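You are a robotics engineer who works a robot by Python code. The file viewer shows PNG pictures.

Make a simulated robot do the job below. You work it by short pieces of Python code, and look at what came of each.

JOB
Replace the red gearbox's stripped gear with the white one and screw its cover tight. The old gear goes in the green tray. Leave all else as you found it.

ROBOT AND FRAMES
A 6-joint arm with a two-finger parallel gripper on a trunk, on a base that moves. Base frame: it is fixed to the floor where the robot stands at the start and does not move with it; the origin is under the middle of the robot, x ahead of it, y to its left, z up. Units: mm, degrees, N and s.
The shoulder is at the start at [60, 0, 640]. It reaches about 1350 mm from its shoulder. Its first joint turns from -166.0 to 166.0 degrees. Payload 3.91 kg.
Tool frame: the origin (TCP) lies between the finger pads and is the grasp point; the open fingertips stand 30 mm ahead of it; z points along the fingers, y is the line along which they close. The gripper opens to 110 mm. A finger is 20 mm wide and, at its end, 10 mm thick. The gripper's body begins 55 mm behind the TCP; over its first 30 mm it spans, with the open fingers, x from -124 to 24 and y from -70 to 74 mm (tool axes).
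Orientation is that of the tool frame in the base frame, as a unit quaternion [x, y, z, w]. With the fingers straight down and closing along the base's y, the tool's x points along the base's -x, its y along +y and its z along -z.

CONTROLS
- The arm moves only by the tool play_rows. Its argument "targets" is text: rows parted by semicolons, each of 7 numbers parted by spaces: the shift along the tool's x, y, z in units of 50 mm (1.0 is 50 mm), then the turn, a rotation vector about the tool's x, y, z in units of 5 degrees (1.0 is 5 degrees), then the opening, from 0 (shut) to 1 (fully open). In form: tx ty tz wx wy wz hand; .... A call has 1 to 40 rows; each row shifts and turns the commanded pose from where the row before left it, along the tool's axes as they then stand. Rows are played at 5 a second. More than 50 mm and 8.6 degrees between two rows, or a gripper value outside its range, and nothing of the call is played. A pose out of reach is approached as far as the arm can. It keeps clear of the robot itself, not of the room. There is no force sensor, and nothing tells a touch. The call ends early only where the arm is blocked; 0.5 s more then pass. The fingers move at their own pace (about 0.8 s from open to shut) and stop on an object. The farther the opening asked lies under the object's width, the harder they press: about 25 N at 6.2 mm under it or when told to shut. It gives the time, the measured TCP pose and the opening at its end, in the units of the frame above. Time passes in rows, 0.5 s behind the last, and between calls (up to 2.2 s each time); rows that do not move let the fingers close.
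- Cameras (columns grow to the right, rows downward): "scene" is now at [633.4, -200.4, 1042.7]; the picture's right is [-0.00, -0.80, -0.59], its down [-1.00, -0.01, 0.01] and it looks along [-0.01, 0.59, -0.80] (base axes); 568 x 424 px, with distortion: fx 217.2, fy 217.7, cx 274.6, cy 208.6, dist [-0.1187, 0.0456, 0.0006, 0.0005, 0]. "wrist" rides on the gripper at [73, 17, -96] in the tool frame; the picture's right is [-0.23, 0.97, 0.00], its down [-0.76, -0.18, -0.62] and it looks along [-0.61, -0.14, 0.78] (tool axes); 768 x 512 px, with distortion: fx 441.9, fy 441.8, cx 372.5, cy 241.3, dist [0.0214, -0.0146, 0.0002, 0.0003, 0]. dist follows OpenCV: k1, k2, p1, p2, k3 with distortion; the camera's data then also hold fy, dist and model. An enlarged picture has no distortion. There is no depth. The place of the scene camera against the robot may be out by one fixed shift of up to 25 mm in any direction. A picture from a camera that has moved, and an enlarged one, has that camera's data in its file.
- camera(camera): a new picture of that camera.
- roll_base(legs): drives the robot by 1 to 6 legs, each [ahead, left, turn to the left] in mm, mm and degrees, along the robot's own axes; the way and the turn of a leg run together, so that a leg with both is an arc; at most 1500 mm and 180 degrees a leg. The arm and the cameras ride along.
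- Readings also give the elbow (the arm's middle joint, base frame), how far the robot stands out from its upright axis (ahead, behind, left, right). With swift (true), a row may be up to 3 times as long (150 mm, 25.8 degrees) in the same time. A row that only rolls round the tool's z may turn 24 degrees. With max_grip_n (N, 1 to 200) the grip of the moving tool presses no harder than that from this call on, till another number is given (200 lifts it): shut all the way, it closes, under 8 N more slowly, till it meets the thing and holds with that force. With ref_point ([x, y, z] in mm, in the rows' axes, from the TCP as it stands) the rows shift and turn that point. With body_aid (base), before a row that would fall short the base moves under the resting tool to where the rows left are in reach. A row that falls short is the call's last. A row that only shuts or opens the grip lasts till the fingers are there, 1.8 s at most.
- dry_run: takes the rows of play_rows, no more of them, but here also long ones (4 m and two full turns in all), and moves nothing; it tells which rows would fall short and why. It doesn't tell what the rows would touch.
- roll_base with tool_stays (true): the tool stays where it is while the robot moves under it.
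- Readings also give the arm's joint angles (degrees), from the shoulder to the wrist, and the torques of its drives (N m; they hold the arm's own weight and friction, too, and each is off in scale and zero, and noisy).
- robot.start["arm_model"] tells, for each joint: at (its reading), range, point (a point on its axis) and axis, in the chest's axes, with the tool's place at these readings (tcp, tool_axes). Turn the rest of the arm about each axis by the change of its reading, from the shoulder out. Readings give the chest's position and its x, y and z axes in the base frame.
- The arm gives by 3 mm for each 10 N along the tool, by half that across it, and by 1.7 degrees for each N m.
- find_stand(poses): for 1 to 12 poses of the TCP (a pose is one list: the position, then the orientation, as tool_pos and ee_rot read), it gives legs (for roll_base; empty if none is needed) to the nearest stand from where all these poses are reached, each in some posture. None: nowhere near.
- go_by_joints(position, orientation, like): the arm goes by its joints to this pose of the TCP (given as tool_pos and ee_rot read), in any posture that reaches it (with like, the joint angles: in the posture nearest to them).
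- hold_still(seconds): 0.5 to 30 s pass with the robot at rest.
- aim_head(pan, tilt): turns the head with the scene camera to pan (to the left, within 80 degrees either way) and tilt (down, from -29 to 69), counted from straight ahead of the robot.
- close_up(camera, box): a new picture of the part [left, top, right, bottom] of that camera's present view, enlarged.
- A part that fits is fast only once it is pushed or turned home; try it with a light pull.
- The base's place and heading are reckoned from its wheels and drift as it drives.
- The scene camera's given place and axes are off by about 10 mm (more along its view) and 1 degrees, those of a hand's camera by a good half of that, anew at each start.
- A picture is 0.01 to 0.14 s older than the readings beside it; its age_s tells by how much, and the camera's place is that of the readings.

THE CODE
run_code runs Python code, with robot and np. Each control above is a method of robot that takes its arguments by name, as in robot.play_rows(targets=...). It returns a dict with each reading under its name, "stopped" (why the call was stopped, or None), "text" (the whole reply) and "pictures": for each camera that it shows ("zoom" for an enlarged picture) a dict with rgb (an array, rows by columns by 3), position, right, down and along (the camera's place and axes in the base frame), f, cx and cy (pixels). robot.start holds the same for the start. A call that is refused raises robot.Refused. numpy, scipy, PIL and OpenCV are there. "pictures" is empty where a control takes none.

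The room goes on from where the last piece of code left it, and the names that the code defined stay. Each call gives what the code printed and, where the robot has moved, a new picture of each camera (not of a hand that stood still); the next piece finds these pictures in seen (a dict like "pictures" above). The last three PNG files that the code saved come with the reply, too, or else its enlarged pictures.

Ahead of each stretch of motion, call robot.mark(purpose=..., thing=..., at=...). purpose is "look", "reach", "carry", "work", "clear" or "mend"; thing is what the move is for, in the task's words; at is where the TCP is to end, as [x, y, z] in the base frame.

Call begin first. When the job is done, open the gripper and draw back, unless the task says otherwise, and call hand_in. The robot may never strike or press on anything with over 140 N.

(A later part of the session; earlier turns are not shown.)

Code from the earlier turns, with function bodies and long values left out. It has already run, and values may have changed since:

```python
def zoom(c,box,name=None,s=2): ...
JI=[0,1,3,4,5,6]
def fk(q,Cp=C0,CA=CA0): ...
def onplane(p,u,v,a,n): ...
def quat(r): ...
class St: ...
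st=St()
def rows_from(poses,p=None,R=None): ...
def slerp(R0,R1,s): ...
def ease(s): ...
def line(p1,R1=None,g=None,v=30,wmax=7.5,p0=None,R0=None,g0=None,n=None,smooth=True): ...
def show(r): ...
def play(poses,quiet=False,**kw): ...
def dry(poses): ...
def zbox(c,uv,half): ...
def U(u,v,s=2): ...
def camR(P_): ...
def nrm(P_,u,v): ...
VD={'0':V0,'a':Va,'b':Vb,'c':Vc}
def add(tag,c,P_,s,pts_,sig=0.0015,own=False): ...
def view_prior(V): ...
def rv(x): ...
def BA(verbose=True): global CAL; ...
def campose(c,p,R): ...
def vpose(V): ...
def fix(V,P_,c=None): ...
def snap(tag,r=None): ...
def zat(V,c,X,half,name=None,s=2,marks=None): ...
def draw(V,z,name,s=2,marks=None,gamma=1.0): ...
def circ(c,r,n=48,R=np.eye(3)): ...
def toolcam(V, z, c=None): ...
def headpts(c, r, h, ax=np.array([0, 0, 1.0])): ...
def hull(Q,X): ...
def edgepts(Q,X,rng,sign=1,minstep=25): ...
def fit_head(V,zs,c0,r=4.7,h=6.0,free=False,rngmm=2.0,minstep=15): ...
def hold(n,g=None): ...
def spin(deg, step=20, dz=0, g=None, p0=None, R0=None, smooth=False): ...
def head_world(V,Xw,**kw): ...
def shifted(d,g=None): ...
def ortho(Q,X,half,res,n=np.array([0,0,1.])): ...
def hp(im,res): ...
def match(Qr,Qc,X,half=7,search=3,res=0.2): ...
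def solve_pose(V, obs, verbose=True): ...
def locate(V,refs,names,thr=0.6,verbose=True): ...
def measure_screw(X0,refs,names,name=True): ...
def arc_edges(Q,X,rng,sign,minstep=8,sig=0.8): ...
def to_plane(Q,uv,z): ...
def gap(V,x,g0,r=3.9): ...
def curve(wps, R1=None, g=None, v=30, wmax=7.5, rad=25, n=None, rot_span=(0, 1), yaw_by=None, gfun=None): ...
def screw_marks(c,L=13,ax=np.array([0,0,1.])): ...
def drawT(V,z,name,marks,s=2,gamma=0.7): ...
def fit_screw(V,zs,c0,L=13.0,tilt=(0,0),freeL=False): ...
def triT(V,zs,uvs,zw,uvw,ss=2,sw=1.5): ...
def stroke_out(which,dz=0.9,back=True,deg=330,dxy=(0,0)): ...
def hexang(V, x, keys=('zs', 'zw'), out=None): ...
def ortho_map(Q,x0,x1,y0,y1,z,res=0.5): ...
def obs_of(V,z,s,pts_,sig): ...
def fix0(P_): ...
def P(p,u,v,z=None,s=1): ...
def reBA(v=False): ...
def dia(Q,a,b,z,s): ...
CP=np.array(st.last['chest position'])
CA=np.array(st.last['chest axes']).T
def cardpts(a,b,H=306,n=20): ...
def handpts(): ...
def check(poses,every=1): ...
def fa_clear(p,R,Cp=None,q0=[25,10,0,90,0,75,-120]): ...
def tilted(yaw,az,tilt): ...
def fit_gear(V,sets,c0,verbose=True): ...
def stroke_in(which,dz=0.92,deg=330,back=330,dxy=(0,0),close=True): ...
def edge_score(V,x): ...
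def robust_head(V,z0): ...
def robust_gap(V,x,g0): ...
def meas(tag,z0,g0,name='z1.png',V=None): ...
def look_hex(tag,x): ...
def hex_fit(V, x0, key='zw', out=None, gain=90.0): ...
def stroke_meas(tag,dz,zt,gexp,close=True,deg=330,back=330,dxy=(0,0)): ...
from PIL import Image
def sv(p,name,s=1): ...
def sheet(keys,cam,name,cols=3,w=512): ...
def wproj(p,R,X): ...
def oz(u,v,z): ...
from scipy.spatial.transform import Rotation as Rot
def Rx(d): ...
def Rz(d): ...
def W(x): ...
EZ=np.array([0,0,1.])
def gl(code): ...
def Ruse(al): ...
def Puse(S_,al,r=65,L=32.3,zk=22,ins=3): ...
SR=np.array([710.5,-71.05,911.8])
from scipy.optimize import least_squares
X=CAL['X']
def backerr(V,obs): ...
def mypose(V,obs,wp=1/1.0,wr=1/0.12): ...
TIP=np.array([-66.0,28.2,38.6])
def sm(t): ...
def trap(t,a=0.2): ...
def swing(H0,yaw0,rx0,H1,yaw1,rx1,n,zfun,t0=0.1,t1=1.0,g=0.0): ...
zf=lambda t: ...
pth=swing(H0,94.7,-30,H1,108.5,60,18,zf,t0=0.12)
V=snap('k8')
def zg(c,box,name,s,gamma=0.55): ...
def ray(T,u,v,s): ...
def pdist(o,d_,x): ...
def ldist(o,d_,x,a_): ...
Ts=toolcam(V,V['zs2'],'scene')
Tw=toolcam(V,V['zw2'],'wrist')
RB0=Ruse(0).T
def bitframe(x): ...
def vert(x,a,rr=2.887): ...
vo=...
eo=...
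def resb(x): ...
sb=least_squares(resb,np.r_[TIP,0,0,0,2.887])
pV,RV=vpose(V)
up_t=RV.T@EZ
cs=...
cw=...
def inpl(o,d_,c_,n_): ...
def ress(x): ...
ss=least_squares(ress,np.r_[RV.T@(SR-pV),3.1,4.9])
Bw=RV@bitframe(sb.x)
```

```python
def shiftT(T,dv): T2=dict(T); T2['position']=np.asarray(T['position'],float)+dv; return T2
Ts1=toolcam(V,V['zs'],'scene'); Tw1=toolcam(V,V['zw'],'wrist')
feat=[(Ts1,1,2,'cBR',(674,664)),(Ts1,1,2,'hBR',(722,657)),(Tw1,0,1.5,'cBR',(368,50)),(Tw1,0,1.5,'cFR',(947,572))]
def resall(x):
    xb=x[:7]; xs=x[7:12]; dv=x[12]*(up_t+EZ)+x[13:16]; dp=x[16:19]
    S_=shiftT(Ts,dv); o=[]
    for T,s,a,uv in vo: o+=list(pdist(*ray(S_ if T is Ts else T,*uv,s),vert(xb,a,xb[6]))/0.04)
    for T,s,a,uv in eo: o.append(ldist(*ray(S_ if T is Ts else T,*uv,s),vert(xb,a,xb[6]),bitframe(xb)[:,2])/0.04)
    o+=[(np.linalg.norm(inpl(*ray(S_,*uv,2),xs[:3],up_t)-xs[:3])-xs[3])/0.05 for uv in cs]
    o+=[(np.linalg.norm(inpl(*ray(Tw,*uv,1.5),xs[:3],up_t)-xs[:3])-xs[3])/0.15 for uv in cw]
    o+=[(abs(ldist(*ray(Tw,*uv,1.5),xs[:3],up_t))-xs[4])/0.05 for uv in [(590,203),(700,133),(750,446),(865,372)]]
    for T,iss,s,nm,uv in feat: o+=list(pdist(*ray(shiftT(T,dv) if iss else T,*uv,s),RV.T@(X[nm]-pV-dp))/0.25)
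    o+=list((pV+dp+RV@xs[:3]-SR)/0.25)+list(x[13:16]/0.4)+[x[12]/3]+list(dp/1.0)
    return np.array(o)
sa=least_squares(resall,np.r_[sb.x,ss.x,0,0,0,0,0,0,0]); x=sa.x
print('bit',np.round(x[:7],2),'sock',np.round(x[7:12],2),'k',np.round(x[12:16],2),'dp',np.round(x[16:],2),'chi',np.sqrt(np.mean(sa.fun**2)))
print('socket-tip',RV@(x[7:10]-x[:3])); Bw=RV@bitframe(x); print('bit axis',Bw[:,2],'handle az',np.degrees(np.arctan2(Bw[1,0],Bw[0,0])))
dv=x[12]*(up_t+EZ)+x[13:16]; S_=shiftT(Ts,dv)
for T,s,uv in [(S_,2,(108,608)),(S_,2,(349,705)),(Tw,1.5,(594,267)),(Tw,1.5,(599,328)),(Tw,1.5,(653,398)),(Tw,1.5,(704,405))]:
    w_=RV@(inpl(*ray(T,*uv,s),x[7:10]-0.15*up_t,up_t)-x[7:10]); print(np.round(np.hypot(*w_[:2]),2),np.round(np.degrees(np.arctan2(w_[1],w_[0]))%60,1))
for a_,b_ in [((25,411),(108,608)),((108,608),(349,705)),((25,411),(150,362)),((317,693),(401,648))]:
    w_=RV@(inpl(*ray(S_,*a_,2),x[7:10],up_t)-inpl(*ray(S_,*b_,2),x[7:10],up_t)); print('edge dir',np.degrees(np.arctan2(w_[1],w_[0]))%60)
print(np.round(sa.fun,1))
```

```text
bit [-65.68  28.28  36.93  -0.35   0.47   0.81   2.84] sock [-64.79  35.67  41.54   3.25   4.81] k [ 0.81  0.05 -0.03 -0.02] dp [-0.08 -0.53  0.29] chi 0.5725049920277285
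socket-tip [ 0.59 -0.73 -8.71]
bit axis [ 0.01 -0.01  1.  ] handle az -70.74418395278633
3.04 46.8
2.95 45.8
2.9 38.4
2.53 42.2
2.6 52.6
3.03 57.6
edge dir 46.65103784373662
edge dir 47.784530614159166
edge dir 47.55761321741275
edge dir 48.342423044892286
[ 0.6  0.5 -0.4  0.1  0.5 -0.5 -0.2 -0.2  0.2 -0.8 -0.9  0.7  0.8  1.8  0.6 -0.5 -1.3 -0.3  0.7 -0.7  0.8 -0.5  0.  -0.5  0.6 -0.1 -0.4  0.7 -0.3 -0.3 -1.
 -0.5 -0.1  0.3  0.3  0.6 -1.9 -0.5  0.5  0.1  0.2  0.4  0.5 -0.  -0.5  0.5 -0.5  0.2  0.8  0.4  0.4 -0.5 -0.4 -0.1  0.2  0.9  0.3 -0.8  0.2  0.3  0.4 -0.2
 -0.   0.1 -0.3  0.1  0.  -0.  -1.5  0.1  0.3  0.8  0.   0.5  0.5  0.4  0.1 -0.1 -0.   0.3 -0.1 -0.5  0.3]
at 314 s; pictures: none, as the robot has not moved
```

```python
import cv2
from scipy.ndimage import map_coordinates, gaussian_filter
from scipy.spatial import ConvexHull
BIT=x[:7].copy(); TIP=BIT[:3].copy(); KZ=0.81; DV0=x[13:16].copy()
def tcam(V,key,cam_):
    T=toolcam(V,V[key],cam_)
    if cam_=='scene': T=shiftT(T,KZ*(vpose(V)[1].T@EZ+EZ)+DV0)
    return T
def prj(T,Xs):
    w_=np.atleast_2d(Xs)-T['position']; dz=w_@T['along']
    return np.c_[T['cx']+T['f']*(w_@T['right'])/dz,T['cy']+T['f']*(w_@T['down'])/dz]
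def basis(n_):
    a_=np.cross(n_,[1,0,0]); a_/=np.linalg.norm(a_); return a_,np.cross(n_,a_)
def head_pts(c_,n_,rr=4.83):
    a_,b_=basis(n_); th=np.linspace(0,2*np.pi,72,endpoint=False); ci=np.outer(np.cos(th),a_)+np.outer(np.sin(th),b_)
    return np.r_[c_+rr*ci-5.8*n_,c_+rr*ci-0.45*n_,c_+(rr-0.45)*ci]
def bit_pts(xb,L=22):
    v_=np.array([vert(xb,a,2.887) for a in range(0,360,60)]); return np.r_[v_,v_+L*bitframe(xb)[:,2]]
def hullpoly(uv): h=ConvexHull(uv); return uv[h.vertices]
def sdist(poly,q):
    a_=poly; b_=np.roll(poly,-1,0); e_=b_-a_; nn=np.c_[e_[:,1],-e_[:,0]]; nn/=np.linalg.norm(nn,axis=1)[:,None]
    return np.max(np.einsum('qej,ej->qe',q[:,None,:]-a_[None],nn),axis=1)
def edges_on(T,img,poly,excl,srch,n=120,minc=12):
    g_=gaussian_filter(img.astype(float).mean(2),0.8)
    a_=poly; b_=np.roll(poly,-1,0); L=np.linalg.norm(b_-a_,axis=1); cum=np.r_[0,np.cumsum(L)]; out=[]
    for s_ in np.linspace(0,cum[-1],n,endpoint=False):
        i=np.searchsorted(cum,s_,'right')-1; e_=(b_[i]-a_[i])/L[i]; q=a_[i]+e_*(s_-cum[i]); nn=np.array([e_[1],-e_[0]])
        t=np.arange(-srch,srch,0.25); pq=q+np.outer(t,nn)
        ok=(pq[:,0]>2)&(pq[:,0]<img.shape[1]-3)&(pq[:,1]>2)&(pq[:,1]<img.shape[0]-3)
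        if ok.mean()<0.8: continue
        v_=map_coordinates(g_,[pq[:,1],pq[:,0]],order=1,mode='nearest'); dv_=np.gradient(v_,0.25); j=np.argmax(dv_)
        if dv_[j]<minc/3 or j<2 or j>len(t)-3: continue
        if excl is not None and sdist(excl,pq[j][None])[0]<5: continue
        out.append(pq[j])
    return np.array(out).reshape(-1,2)
def fit_sock(V,c0,keys=(('zs2','scene'),('zw2','wrist')),name=None,xb=None):
    xb=BIT if xb is None else xb
    n_=vpose(V)[1].T@EZ; c_=np.array(c0,float); Tc=[tcam(V,k,c) for k,c in keys]
    ex=[hullpoly(prj(T,bit_pts(xb))) for T in Tc]
    for mm in (1.6,0.8,0.35):
        sc=[T['f']/((c_-T['position'])@T['along']) for T in Tc]
        E=[edges_on(T,V[k]['rgb'],hullpoly(prj(T,head_pts(c_,n_))),e_,mm*s_) for T,(k,_),e_,s_ in zip(Tc,keys,ex,sc)]
        def rs(y): return np.concatenate([sdist(hullpoly(prj(T,head_pts(y,n_))),e_)/s_ for T,e_,s_ in zip(Tc,E,sc) if len(e_)])
        s2=least_squares(rs,c_,loss='soft_l1',f_scale=0.05,diff_step=1e-4); c_=s2.x
    if name:
        tl=[]
        for T,(k,_),e_,b_ in zip(Tc,keys,E,ex):
            im=np.ascontiguousarray((255*(V[k]['rgb']/255.)**0.55).astype(np.uint8))
            cv2.polylines(im,[np.int32(np.round(hullpoly(prj(T,head_pts(c_,n_)))*16))],True,(0,255,0),1,cv2.LINE_AA,4)
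            cv2.polylines(im,[np.int32(np.round(b_*16))],True,(255,0,0),1,cv2.LINE_AA,4)
            for q in e_: cv2.circle(im,(int(q[0]),int(q[1])),1,(255,255,0),-1)
            tl.append(cv2.resize(im,(int(im.shape[1]*560/im.shape[0]),560),interpolation=cv2.INTER_CUBIC))
        Image.fromarray(np.hstack(tl)).save(name)
    d_=vpose(V)[1]@(c_-xb[:3])
    print('socket in tool',np.round(c_,2),'n',[len(e_) for e_ in E],'mad',np.round(np.median(np.abs(s2.fun)),3),'socket-tip (world)',np.round(d_,2))
    return c_,d_
c_,d_=fit_sock(V,x[7:10],name='a1.png')
```

```text
socket in tool [-64.76  35.77  41.58] n [49, 120] mad 0.052 socket-tip (world) [ 0.59 -0.76 -8.81]
at 314 s; pictures: a1.png
```

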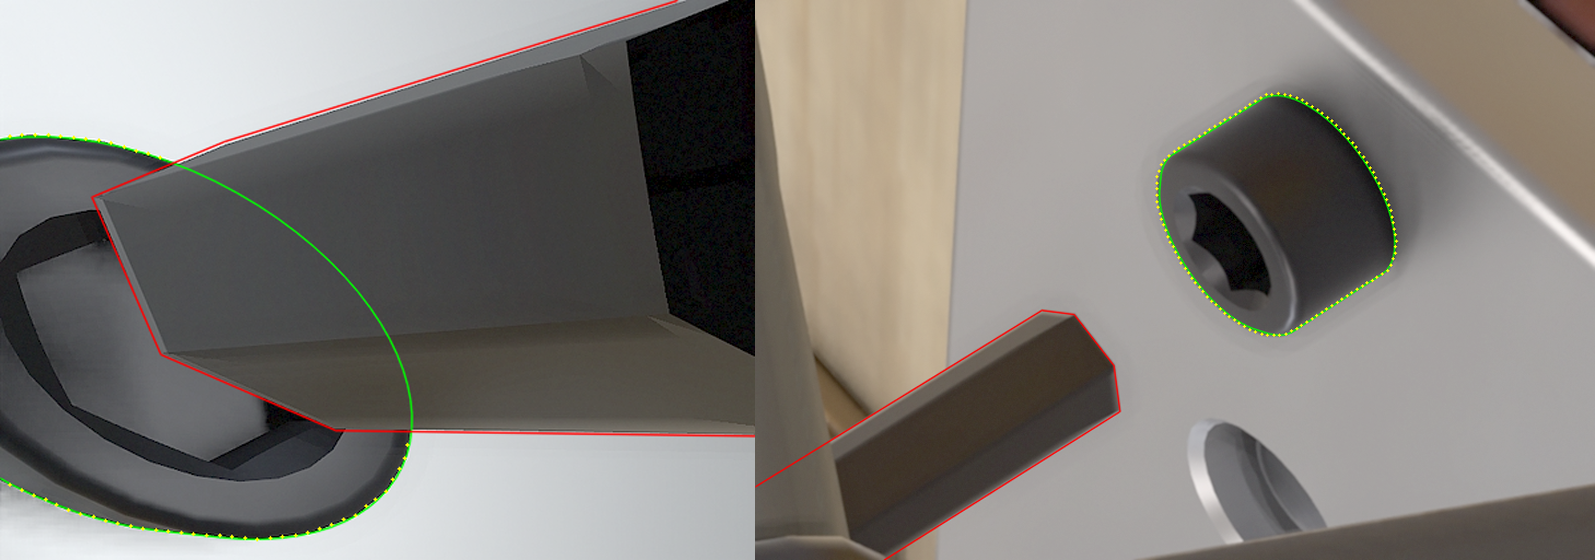

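```python
def tippose(dw,rw=(0,0,0)):
    R_=Rot.from_rotvec(np.radians(rw)).as_matrix()@st.R
    return st.p+st.R@TIP+np.asarray(dw,float)-R_@TIP,R_
def look(tag,guess,name='a1.png',xb=None):
    V=snap(tag)
    V['zs2']=zoom('scene',[0,15,150,127]); V['zw2']=zoom('wrist',[430,240,526,304])
    c_,d_=fit_sock(V,guess,name=name,xb=xb); V['c']=c_; V['d']=d_
    return V
ax=RV@bitframe(BIT)[:,2]; rw=np.degrees(np.cross(ax,EZ))*0.7; rw[2]=-1.5; print(ax,rw)
p_,R_=tippose([0.59,-0.76,-7.2],rw)
robot.mark(purpose='work',thing='right cover screw',at=list(np.round(p_-[0,0,5],0)))
r=play(line(p_,R_,0.0,v=2.5))
V=look('k9',TIP-1.5*up_t)
```

```text
[ 0.01 -0.01  1.  ] [-0.36 -0.21 -1.5 ]
t 315.5 pos [712.4, -138.3, 958.4] err [-0.37  0.84 -1.55] rot err [0.23, -0.09, -0.09] w 4.3 q [-66.7, -33.9, 0.0, 138.9, -63.3, 48.4, -6.6] tq [1.5, 11.73, 0.59, -32.22, -0.73, -0.4, 0.25] stopped None
view k9 cam-based tool [ 711.47 -138.16  957.52] minus cmd [-1.29  0.98 -2.43] rot [ 0.22 -0.11 -0.18]
socket in tool [-65.33  30.    38.98] n [67, 102] mad 0.029 socket-tip (world) [ 1.   -0.08 -2.5 ]
at 316 s; pictures: scene, wrist, a1.png
```

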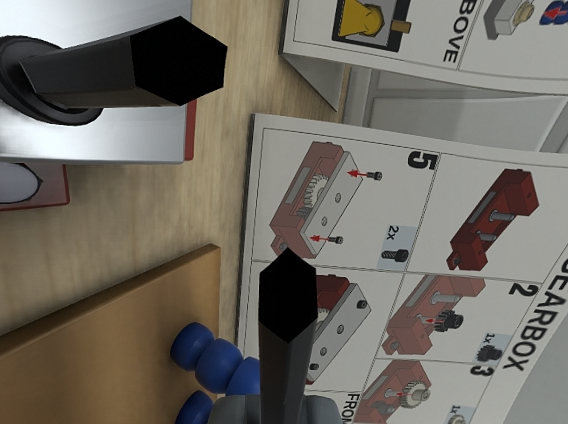

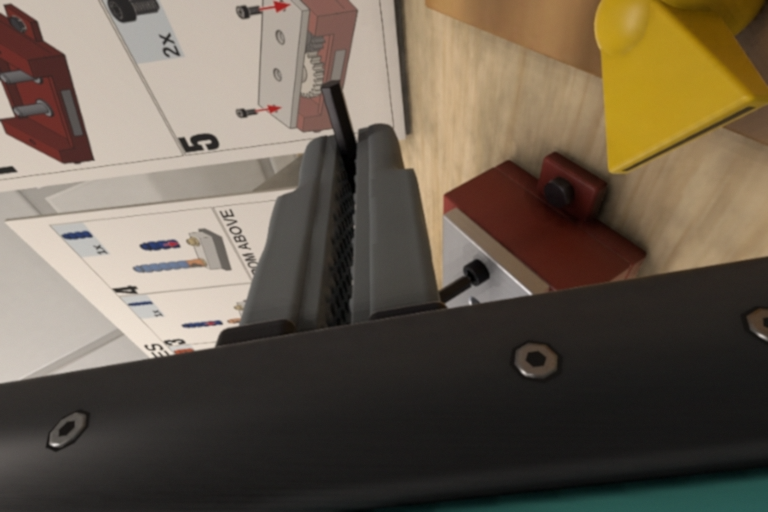

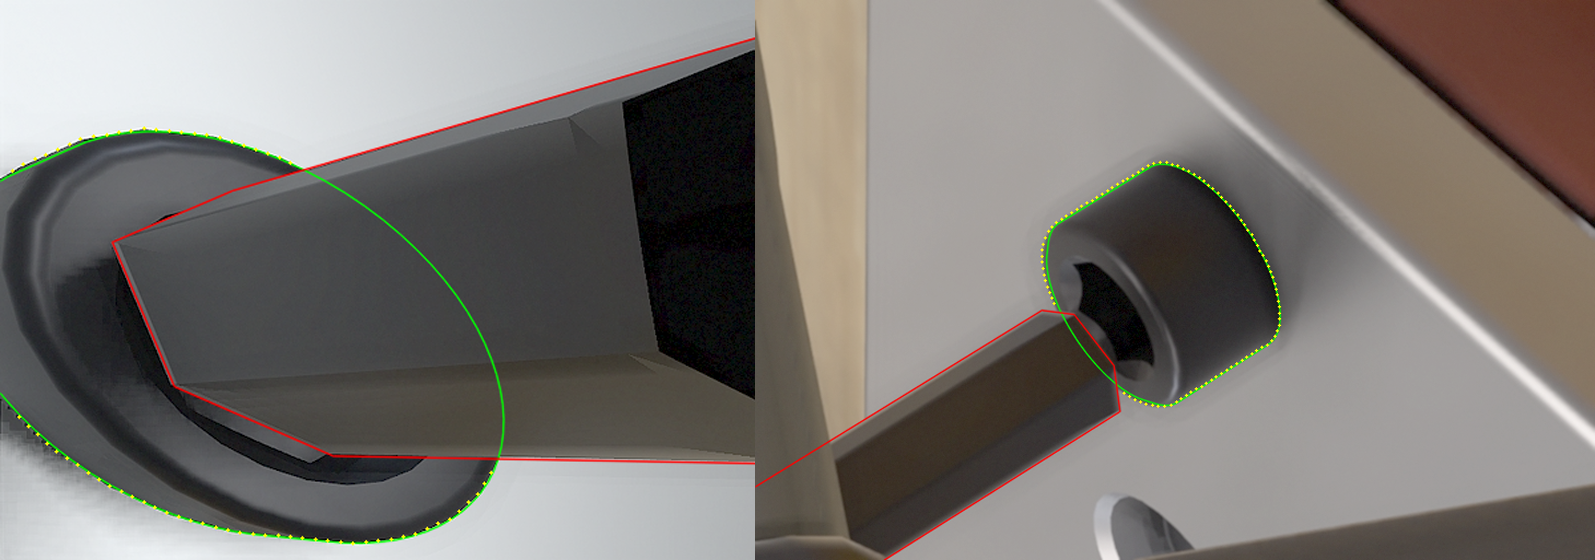

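```python
p_,R_=tippose([0.9,-0.1,-2.2])
r=play(line(p_,R_,0.0,n=2))
V=look('k10',TIP-0.3*up_t)
```

```text
t 316.3 pos [712.9, -137.4, 955.4] err [-0.77  1.84 -2.35] rot err [0.2, -0.13, -0.22] w 4.3 q [-66.4, -33.7, 0.0, 139.1, -63.5, 48.1, -6.4] tq [1.57, 11.78, 0.32, -31.88, -0.74, -0.35, 0.3] stopped None
view k10 cam-based tool [ 713.42 -138.99  955.34] minus cmd [-0.24  0.25 -2.42] rot [ 0.25 -0.17 -0.13]
socket in tool [-65.64  28.32  36.62] n [61, 97] mad 0.021 socket-tip (world) [-0.27 -0.12  0.12]
at 316 s; pictures: scene, wrist, a1.png
```

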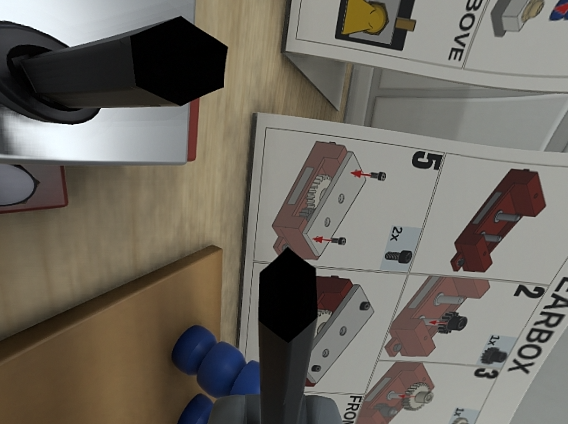

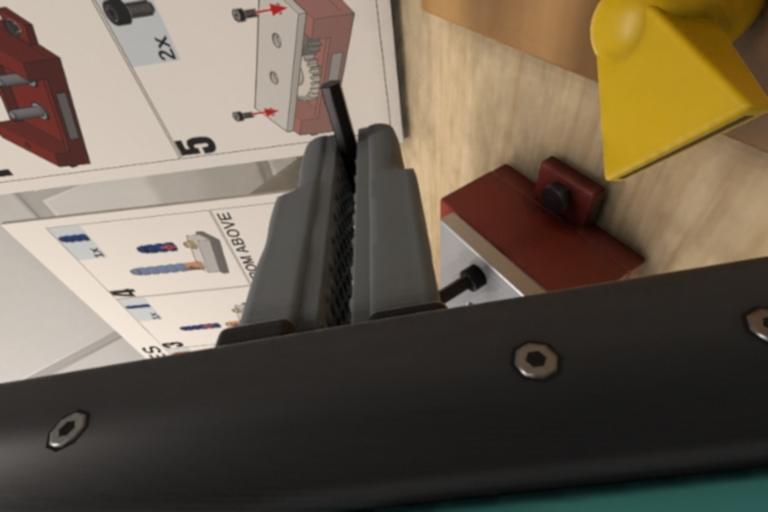

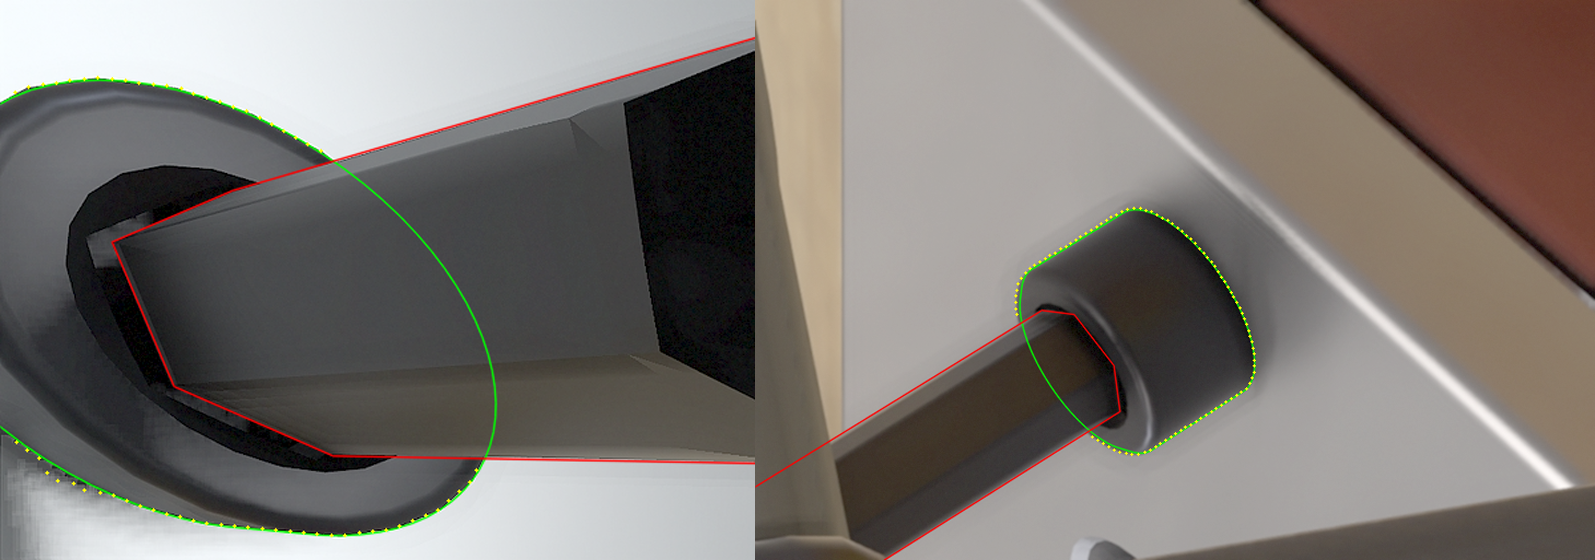

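```python
p_,R_=tippose([-0.2,-0.1,-3.6])
r=play(line(p_,R_,0.0,n=3))
V=look('k11',TIP+3.0*up_t)
```

```text
t 317.2 pos [713.9, -139.5, 952.6] err [ 0.43 -0.16 -1.55] rot err [0.4, -0.03, -0.09] w 4.3 q [-66.2, -33.7, 0.0, 139.4, -63.8, 47.6, -5.9] tq [1.47, 10.81, 0.22, -30.98, -0.68, 0.0, 0.21] stopped None
view k11 cam-based tool [ 714.71 -139.43  951.87] minus cmd [ 1.24 -0.09 -2.29] rot [ 0.38 -0.   -0.06]
socket in tool [-65.88  25.56  35.07] n [68, 96] mad 0.021 socket-tip (world) [-0.31  0.12  3.29]
at 317 s; pictures: scene, wrist, a1.png
```

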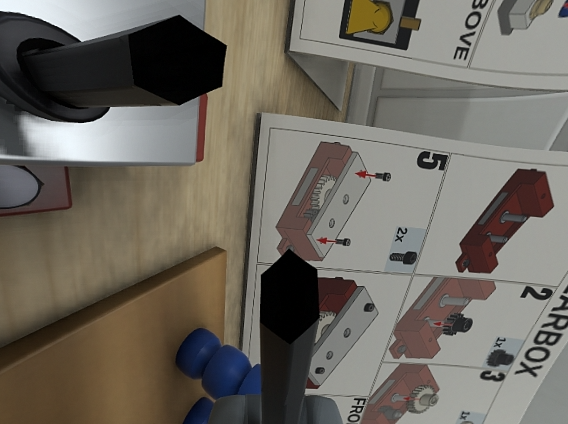

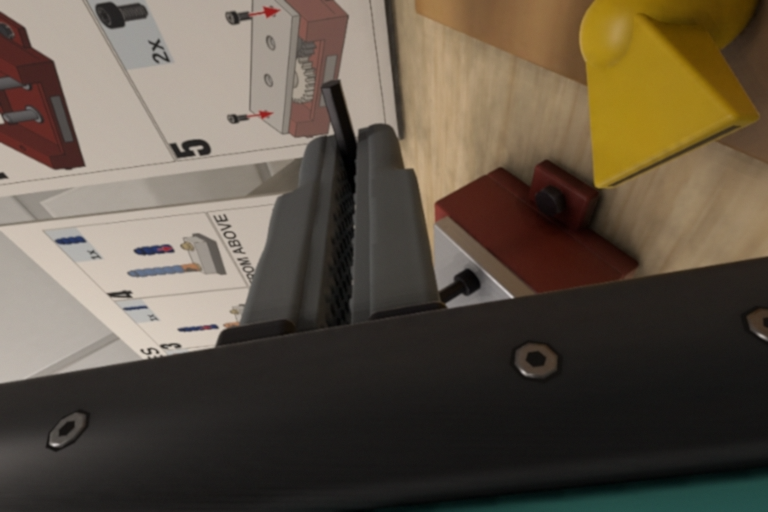

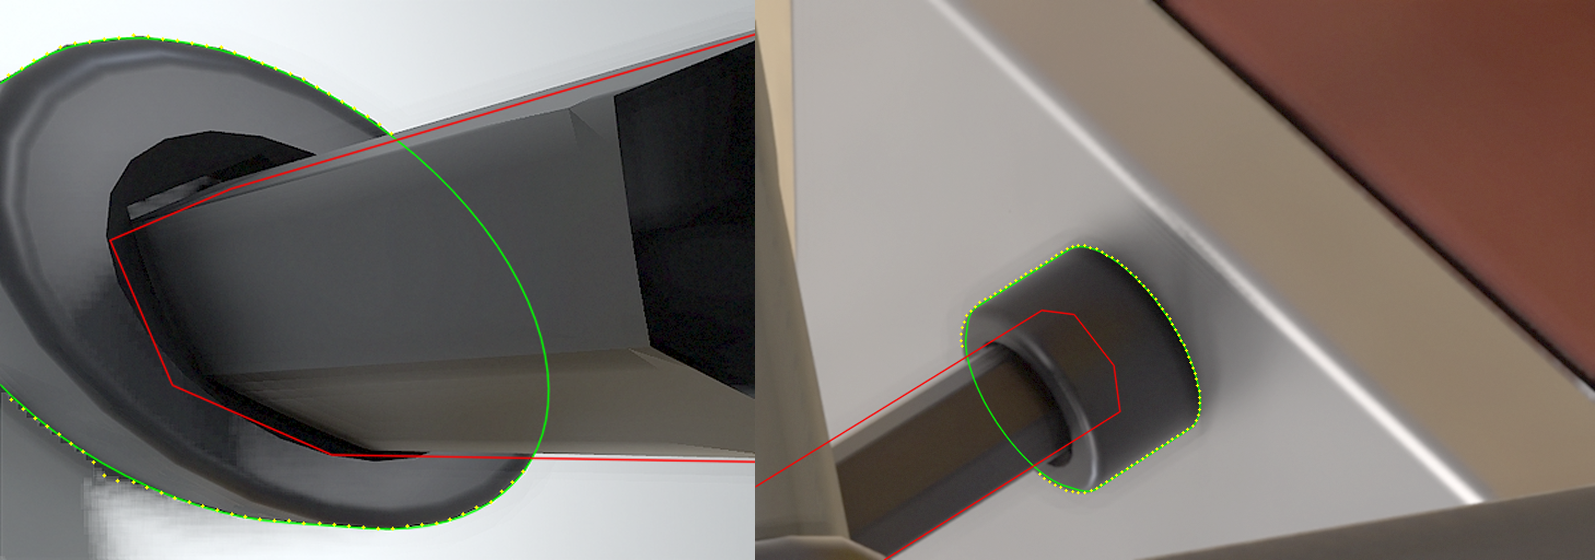

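```python
def turn(deg,dz=0.0,n=None,shift=(0,0)):
    n=n or max(2,int(np.ceil(abs(deg)/2.5)))
    return [(*tippose([shift[0]*t,shift[1]*t,dz*min(1,2*t)],[0,0,-deg*t]),0.0) for t in np.arange(1,n+1)/n]
def wrench(r,r0):
    q=np.array(r['joint angles']); dt=np.array(r['joint torques'])-np.array(r0['joint torques'])
    p0,R0,_=fk(q,CP,CA); J=[]
    for j in JI:
        q2=q.copy(); q2[j]+=0.01; p1_,R1_,_=fk(q2,CP,CA)
        J.append(np.r_[((p1_+R1_@TIP)-(p0+R0@TIP))/1000,Rot.from_matrix(R1_@R0.T).as_rotvec()]/np.radians(0.01))
    J=np.array(J); sg=np.array([0.2,0.6,0.6,0.1,0.1,0.06]); lam=np.r_[[1/30]*3,1/0.5,1/0.5,1/2]
    A=np.r_[J/sg[:,None],np.diag(lam)]; w_=np.linalg.lstsq(A,np.r_[dt[JI]/sg,np.zeros(6)],rcond=None)[0]
    print('force on screw',np.round(w_[:3],1),'torque',np.round(w_[3:],2)); return w_
def azim(V):
    R_=vpose(V)[1]; c_=R_@(V['c']-np.array([0,0,21.5])); return np.degrees(np.arctan2(R_[1,0],R_[0,0])),np.degrees(np.arctan2(-c_[1],-c_[0]))
R0ref={'joint torques':[1.53,11.75,0.4,-32.1,-0.73,-0.37,0.28]}
print('before',azim(VD['k11'])); wrench(st.last,R0ref)
r=play(turn(5,-0.6))
wrench(r,R0ref)
V=look('k12',TIP+3.4*up_t); print(azim(V))
```

```text
before (np.float64(-73.0609207768987), np.float64(-72.25861560712367))
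force on screw [-2.4 -2.4 -0.5] torque [ 0.12 -0.3  -0.14]
t 318.0 pos [707.4, -138.6, 952.4] err [-0.15  0.66 -1.15] rot err [0.25, -0.3, -0.01] w 4.3 q [-69.7, -32.5, 0.0, 138.9, -65.1, 54.6, -0.4] tq [2.19, 10.6, 0.22, -30.57, -0.69, -0.04, 0.22] stopped None
force on screw [ 0.2 -4.  -1.1] torque [ 0.44 -0.11  0.46]
view k12 cam-based tool [ 707.41 -140.15  951.07] minus cmd [-0.14 -0.89 -2.49] rot [ 0.29 -0.3   0.  ]
socket in tool [-65.82  25.36  34.54] n [71, 96] mad 0.022 socket-tip (world) [-0.65  0.01  3.72]
(np.float64(-77.99933460462161), np.float64(-76.98949851328331))
at 318 s; pictures: scene, wrist, a1.png
```

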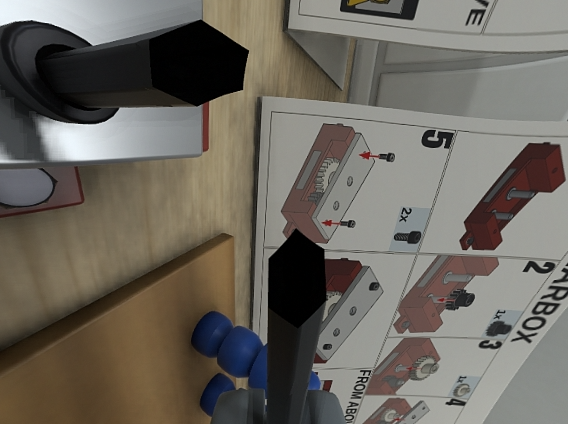

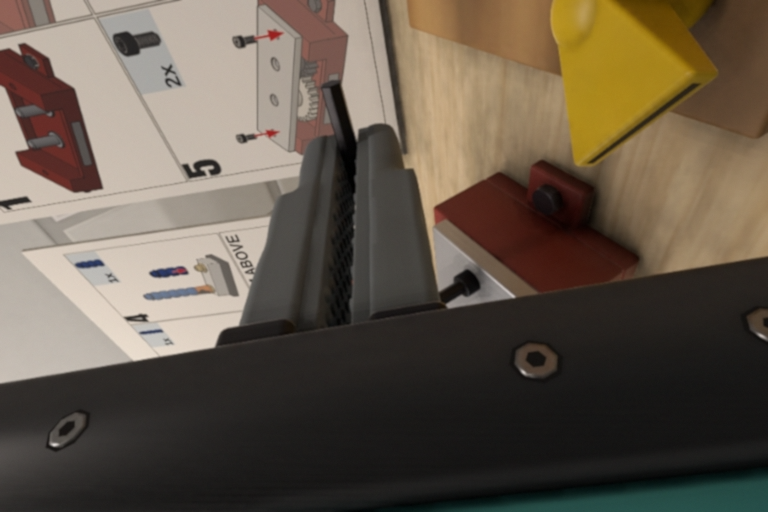

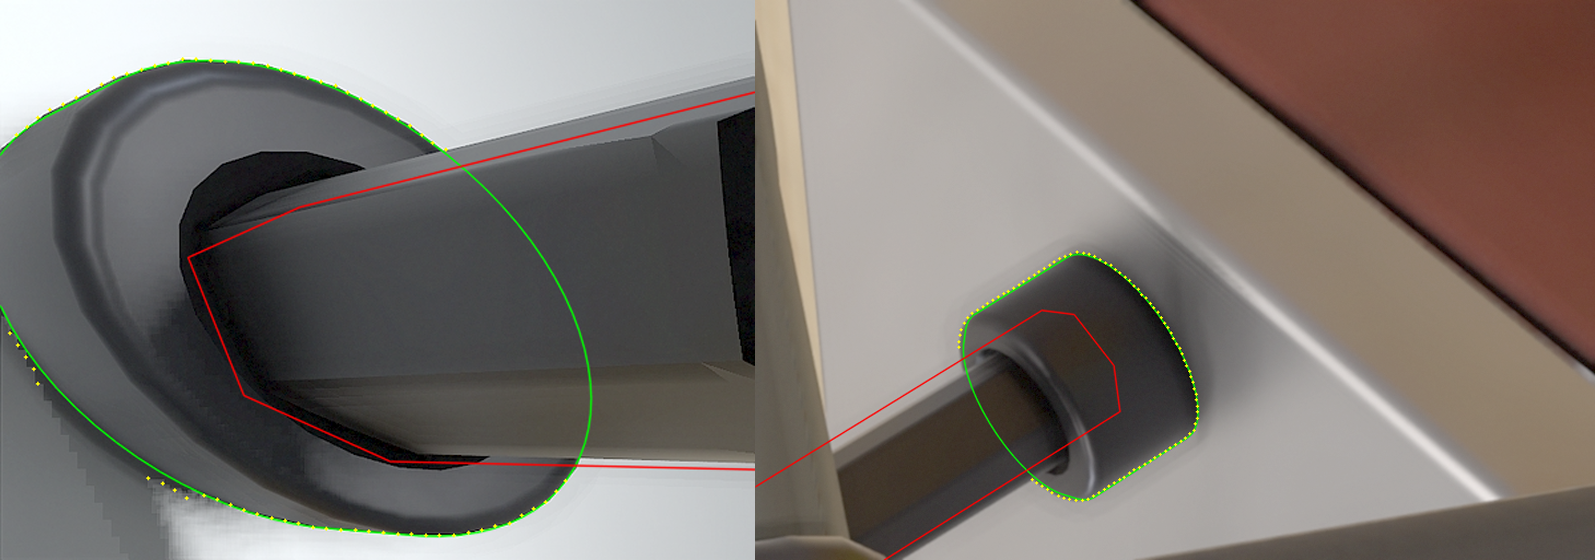

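```python
def chamfer_phase(V,c_=None,key='zs2',Ns=(20,24,16,18),plot=None):
    c_=V['c'] if c_ is None else c_
    T=tcam(V,key,'scene'); R_=vpose(V)[1]; g_=gaussian_filter(V[key]['rgb'].astype(float).mean(2),0.7)
    ex=hullpoly(prj(T,bit_pts(BIT)[:]+0)); 
    ths=np.arange(0,360,0.75); rr=np.arange(2.85,3.7,0.005); out=[]
    for th in ths:
        dirn=R_.T@np.array([np.cos(np.radians(th)),np.sin(np.radians(th)),0])
        uv=prj(T,c_+np.outer(rr,dirn))
        if uv.min()<3: continue
        v_=map_coordinates(g_,[uv[:,1],uv[:,0]],order=3,mode='nearest',prefilter=False); dv_=gaussian_filter(np.gradient(v_),4); j=np.argmax(dv_)
        if j<8 or j>len(rr)-8: continue
        out.append((th,rr[j],dv_[j]))
    out=np.array(out)
    return out
import matplotlib; matplotlib.use('Agg'); import matplotlib.pyplot as plt
VD['k8']['c']=x[7:10]
fig,axs_=plt.subplots(4,1,figsize=(13,10))
for ax_,k in zip(axs_,['k9','k10','k11','k12']):
    o=chamfer_phase(VD[k]); ax_.scatter(o[:,0],o[:,1],s=6,c=o[:,2]); ax_.set_title(k); ax_.set_xlim(60,330); ax_.set_ylim(3.05,3.5); ax_.set_xticks(np.arange(60,331,15)); ax_.grid()
plt.tight_layout(); plt.savefig('a1.png',dpi=90); plt.close()
```

```text
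Traceback (most recent call last):
  File "code133", line 15, in <module>
    import matplotlib; matplotlib.use('Agg'); import matplotlib.pyplot as plt
    ^^^^^^^^^^^^^^^^^
ModuleNotFoundError: No module named 'matplotlib'
at 318 s; pictures: none, as the robot has not moved
```

```python
VD['k8']['c']=x[7:10]
def polar(V,key='zs2',t0=100,t1=330,r0=2.4,r1=3.7):
    T=tcam(V,key,'scene'); R_=vpose(V)[1]
    th=np.radians(np.arange(t0,t1,1/6.)); rr=np.arange(r0,r1,0.006)
    P_=V['c'][None,None]+ (rr[:,None,None]*np.stack([np.cos(th),np.sin(th),0*th],1)[None])@R_
    uv=prj(T,P_.reshape(-1,3)).reshape(len(rr),len(th),2).astype(np.float32)
    im=cv2.remap(V[key]['rgb'],uv[...,0],uv[...,1],cv2.INTER_CUBIC)
    im=np.ascontiguousarray(np.clip(255*(im/90.)**0.6,0,255).astype(np.uint8))
    for t in range(t0,t1,10):
        u_=int((t-t0)*6); cv2.line(im,(u_,0),(u_,8),(255,255,0),1); cv2.putText(im,str(t),(u_+2,20),0,0.4,(255,255,0),1)
    cv2.putText(im,V['tag'],(5,50),0,0.7,(0,255,0),2)
    return im
Image.fromarray(np.vstack([polar(VD[k]) for k in ['k8','k9','k10','k11','k12']])).save('a1.png')
```

```text
at 318 s; pictures: a1.png
```

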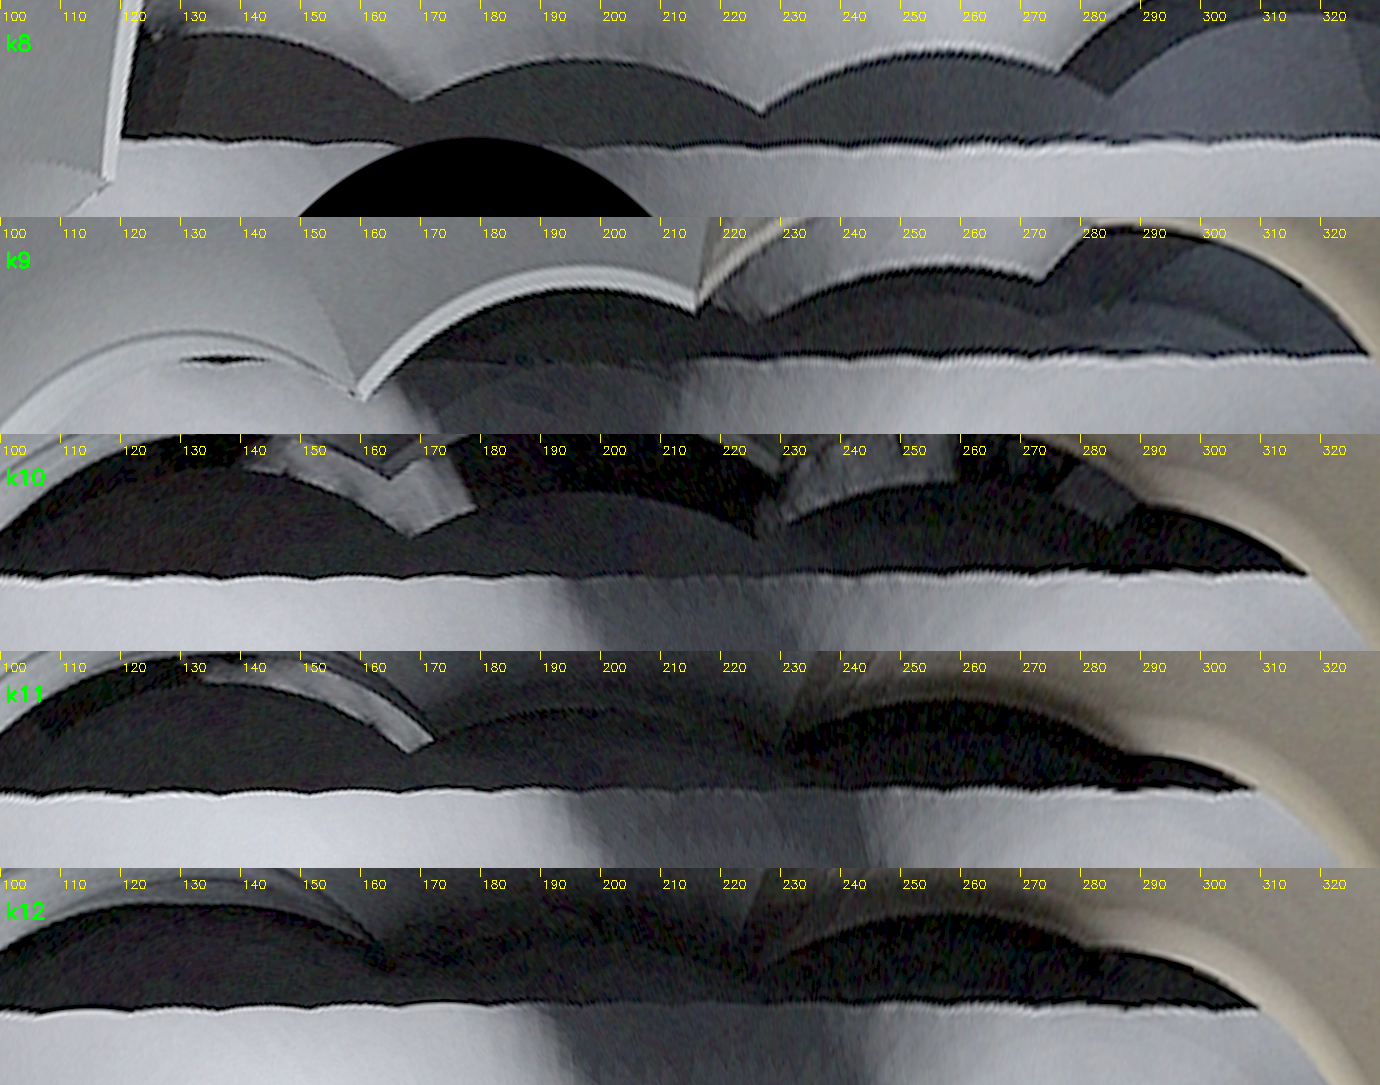

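```python
def phase(V,rng=((100,190),(245,300))):
    o=chamfer_phase(V); m=np.zeros(len(o),bool)
    for a_,b_ in rng: m|=(o[:,0]>=a_)&(o[:,0]<=b_)
    m&=(np.abs(o[:,1]-3.26)<0.12); th=np.radians(o[m,0]); rr=o[m,1]; best=[]
    for ph in np.arange(0,15,0.1):
        mod=3.26*np.cos(np.radians(7.5))/np.cos(np.radians((o[m,0]-ph)%15-7.5))
        A=np.c_[np.ones(m.sum()),np.cos(th),np.sin(th),np.cos(2*th),np.sin(2*th)]
        e_=rr-mod; w_=np.ones(len(e_))
        for _ in range(4):
            co=np.linalg.lstsq(A*w_[:,None],e_*w_,rcond=None)[0]; re=e_-A@co; w_=1/np.sqrt(1+(re/0.01)**2)
        best.append((np.mean(np.minimum(np.abs(re),0.02)),ph))
    b_=min(best); return round(b_[1],1),round(b_[0],4),round(max(best)[0],4),int(m.sum())
for k in ['k8','k10','k11','k12']: print(k,phase(VD[k]))
r=play(turn(4,-0.2))
wrench(r,R0ref)
V=look('k13',TIP+3.6*up_t); print(azim(V),phase(V))
Image.fromarray(np.vstack([polar(VD[k]) for k in ['k12','k13']])).save('a2.png')
```

```text
k8 (np.float64(1.8), np.float64(0.0075), np.float64(0.014), 118)
k10 (np.float64(1.9), np.float64(0.002), np.float64(0.0126), 194)
k11 (np.float64(1.8), np.float64(0.0022), np.float64(0.0128), 194)
k12 (np.float64(1.8), np.float64(0.0028), np.float64(0.0122), 194)
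t 318.7 pos [702.2, -139.2, 951.8] err [-0.64 -0.38 -1.55] rot err [0.53, -0.35, 0.4] w 4.3 q [-72.0, -31.4, 0.0, 138.5, -65.6, 59.5, 3.4] tq [1.83, 9.62, 0.51, -28.96, -0.28, 0.07, 0.26] stopped None
force on screw [-2.5 -6.7 -2.4] torque [ 0.83 -0.31  0.59]
view k13 cam-based tool [ 702.42 -139.06  951.82] minus cmd [-0.42 -0.24 -1.53] rot [ 0.41 -0.57  0.23]
socket in tool [-65.87  25.13  34.87] n [75, 96] mad 0.024 socket-tip (world) [-0.28  0.15  3.76]
(np.float64(-81.76977842637324), np.float64(-81.2189168785051)) (np.float64(0.2), np.float64(0.0024), np.float64(0.0127), 194)
at 319 s; pictures: scene, wrist, a1.png, a2.png
```

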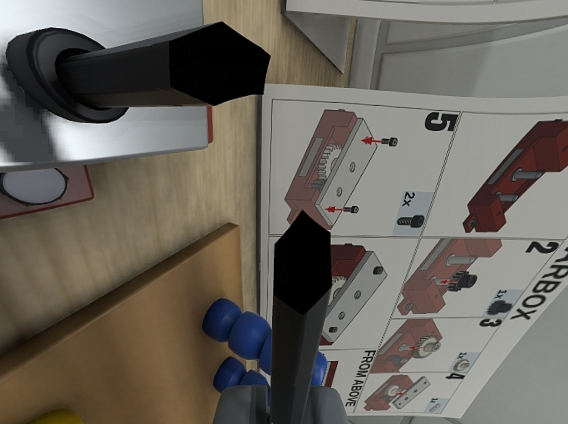

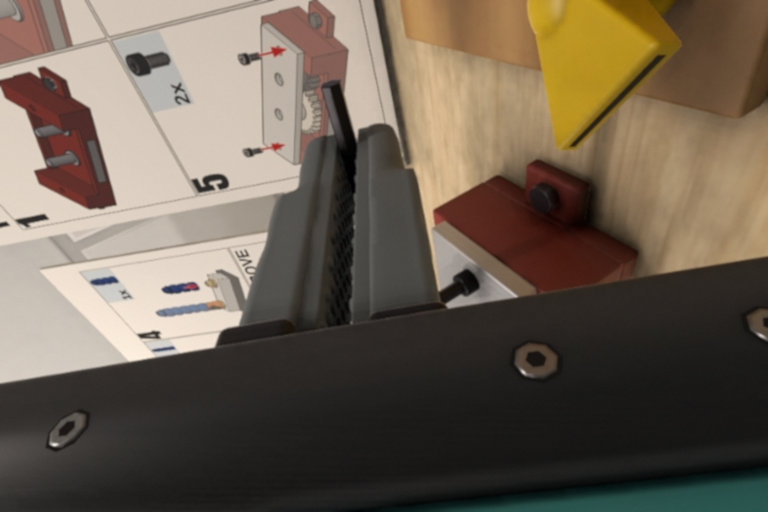

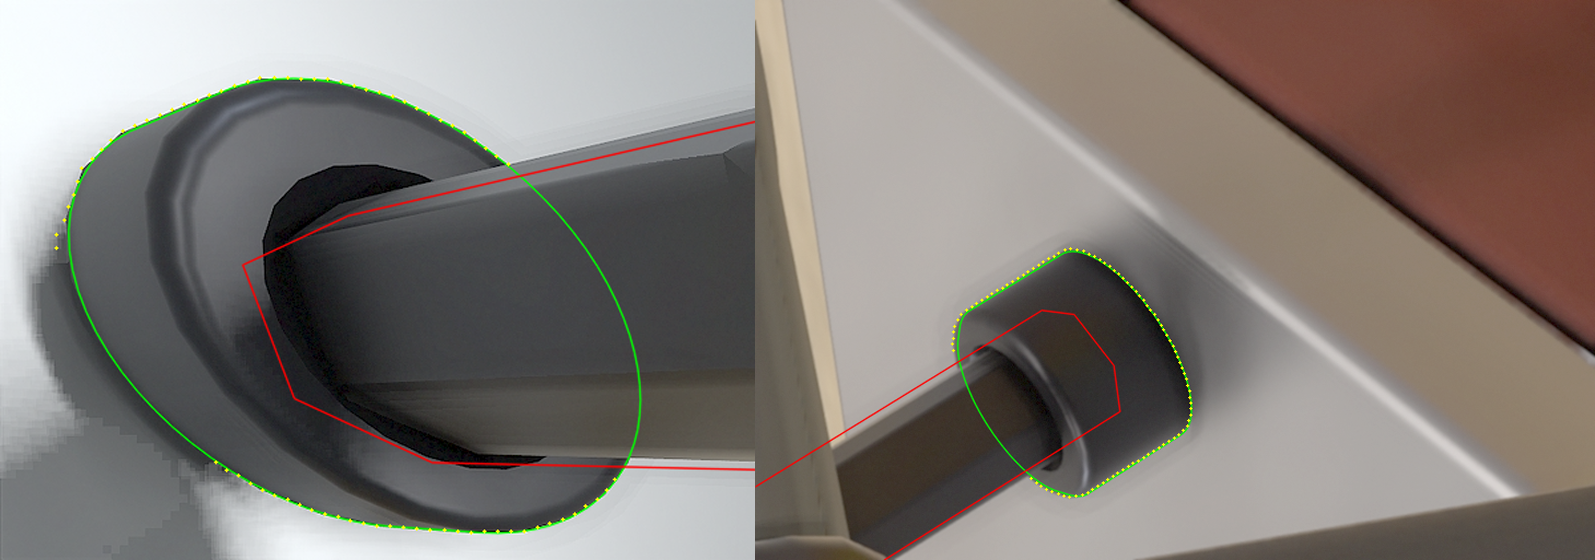

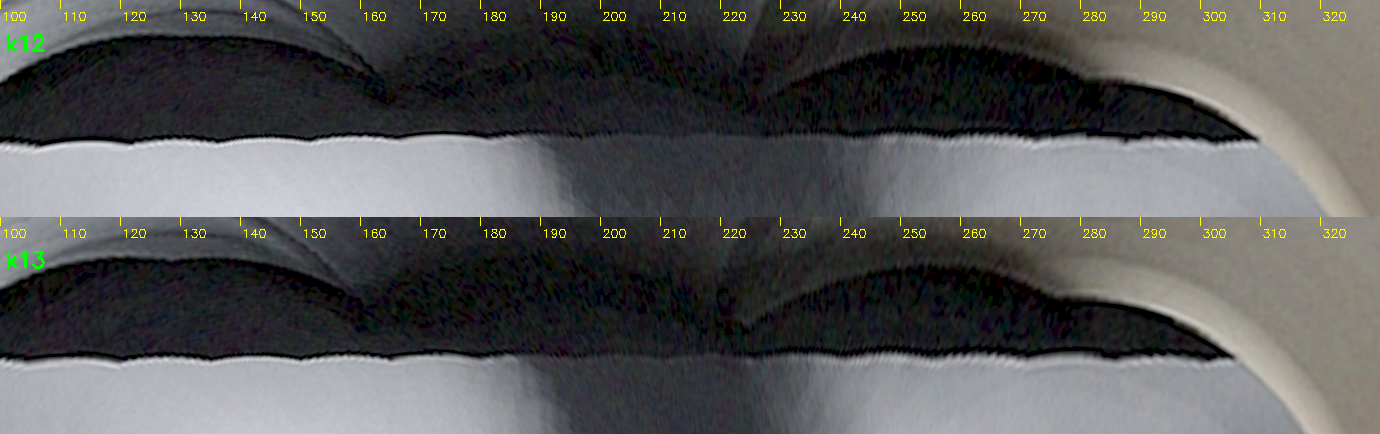

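```python
def report(V):
    pv,Rv=vpose(V); rr_=np.array(st.last['ee_rot']); Rm=Rot.from_quat(rr_).as_matrix()
    e1=np.degrees(Rot.from_matrix(Rv@st.R.T).as_rotvec()); 
    true=SCR-Rv@V['c']
    print('cmd az',round(np.degrees(np.arctan2(st.R[1,0],st.R[0,0])),2),'az',np.round(azim(V),2),'rot err',np.round(e1,2),'true-aim',np.round(true-st.p,2),'phase',phase(V))
SCR=SR
r=play(turn(6,0.0))
wrench(r,R0ref)
V=look('k14',TIP+3.7*up_t); report(V)
Image.fromarray(np.vstack([polar(VD[k]) for k in ['k13','k14']])).save('a2.png')
```

```text
t 319.6 pos [695.1, -138.7, 951.8] err [-0.76 -1.15 -1.55] rot err [0.12, -0.28, 0.27] w 4.3 q [-74.8, -29.3, 0.0, 137.3, -64.9, 66.9, 8.0] tq [1.36, 5.07, 0.58, -30.17, -0.59, 0.08, 0.31] stopped None
force on screw [ -5.7 -13.1   1.7] torque [ 1.51 -0.39  1.68]
view k14 cam-based tool [ 697.94 -137.96  951.8 ] minus cmd [ 2.08 -0.41 -1.55] rot [ 0.11 -0.41  0.11]
socket in tool [-65.9   25.39  34.32] n [81, 96] mad 0.021 socket-tip (world) [-0.85  0.21  3.8 ]
cmd az -88.0 az [-87.89 -86.73] rot err [ 0.11 -0.41  0.11] true-aim [-0.31  0.21 -2.2 ] phase (np.float64(10.1), np.float64(0.0029), np.float64(0.0125), 192)
at 320 s; pictures: scene, wrist, a1.png, a2.png
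```

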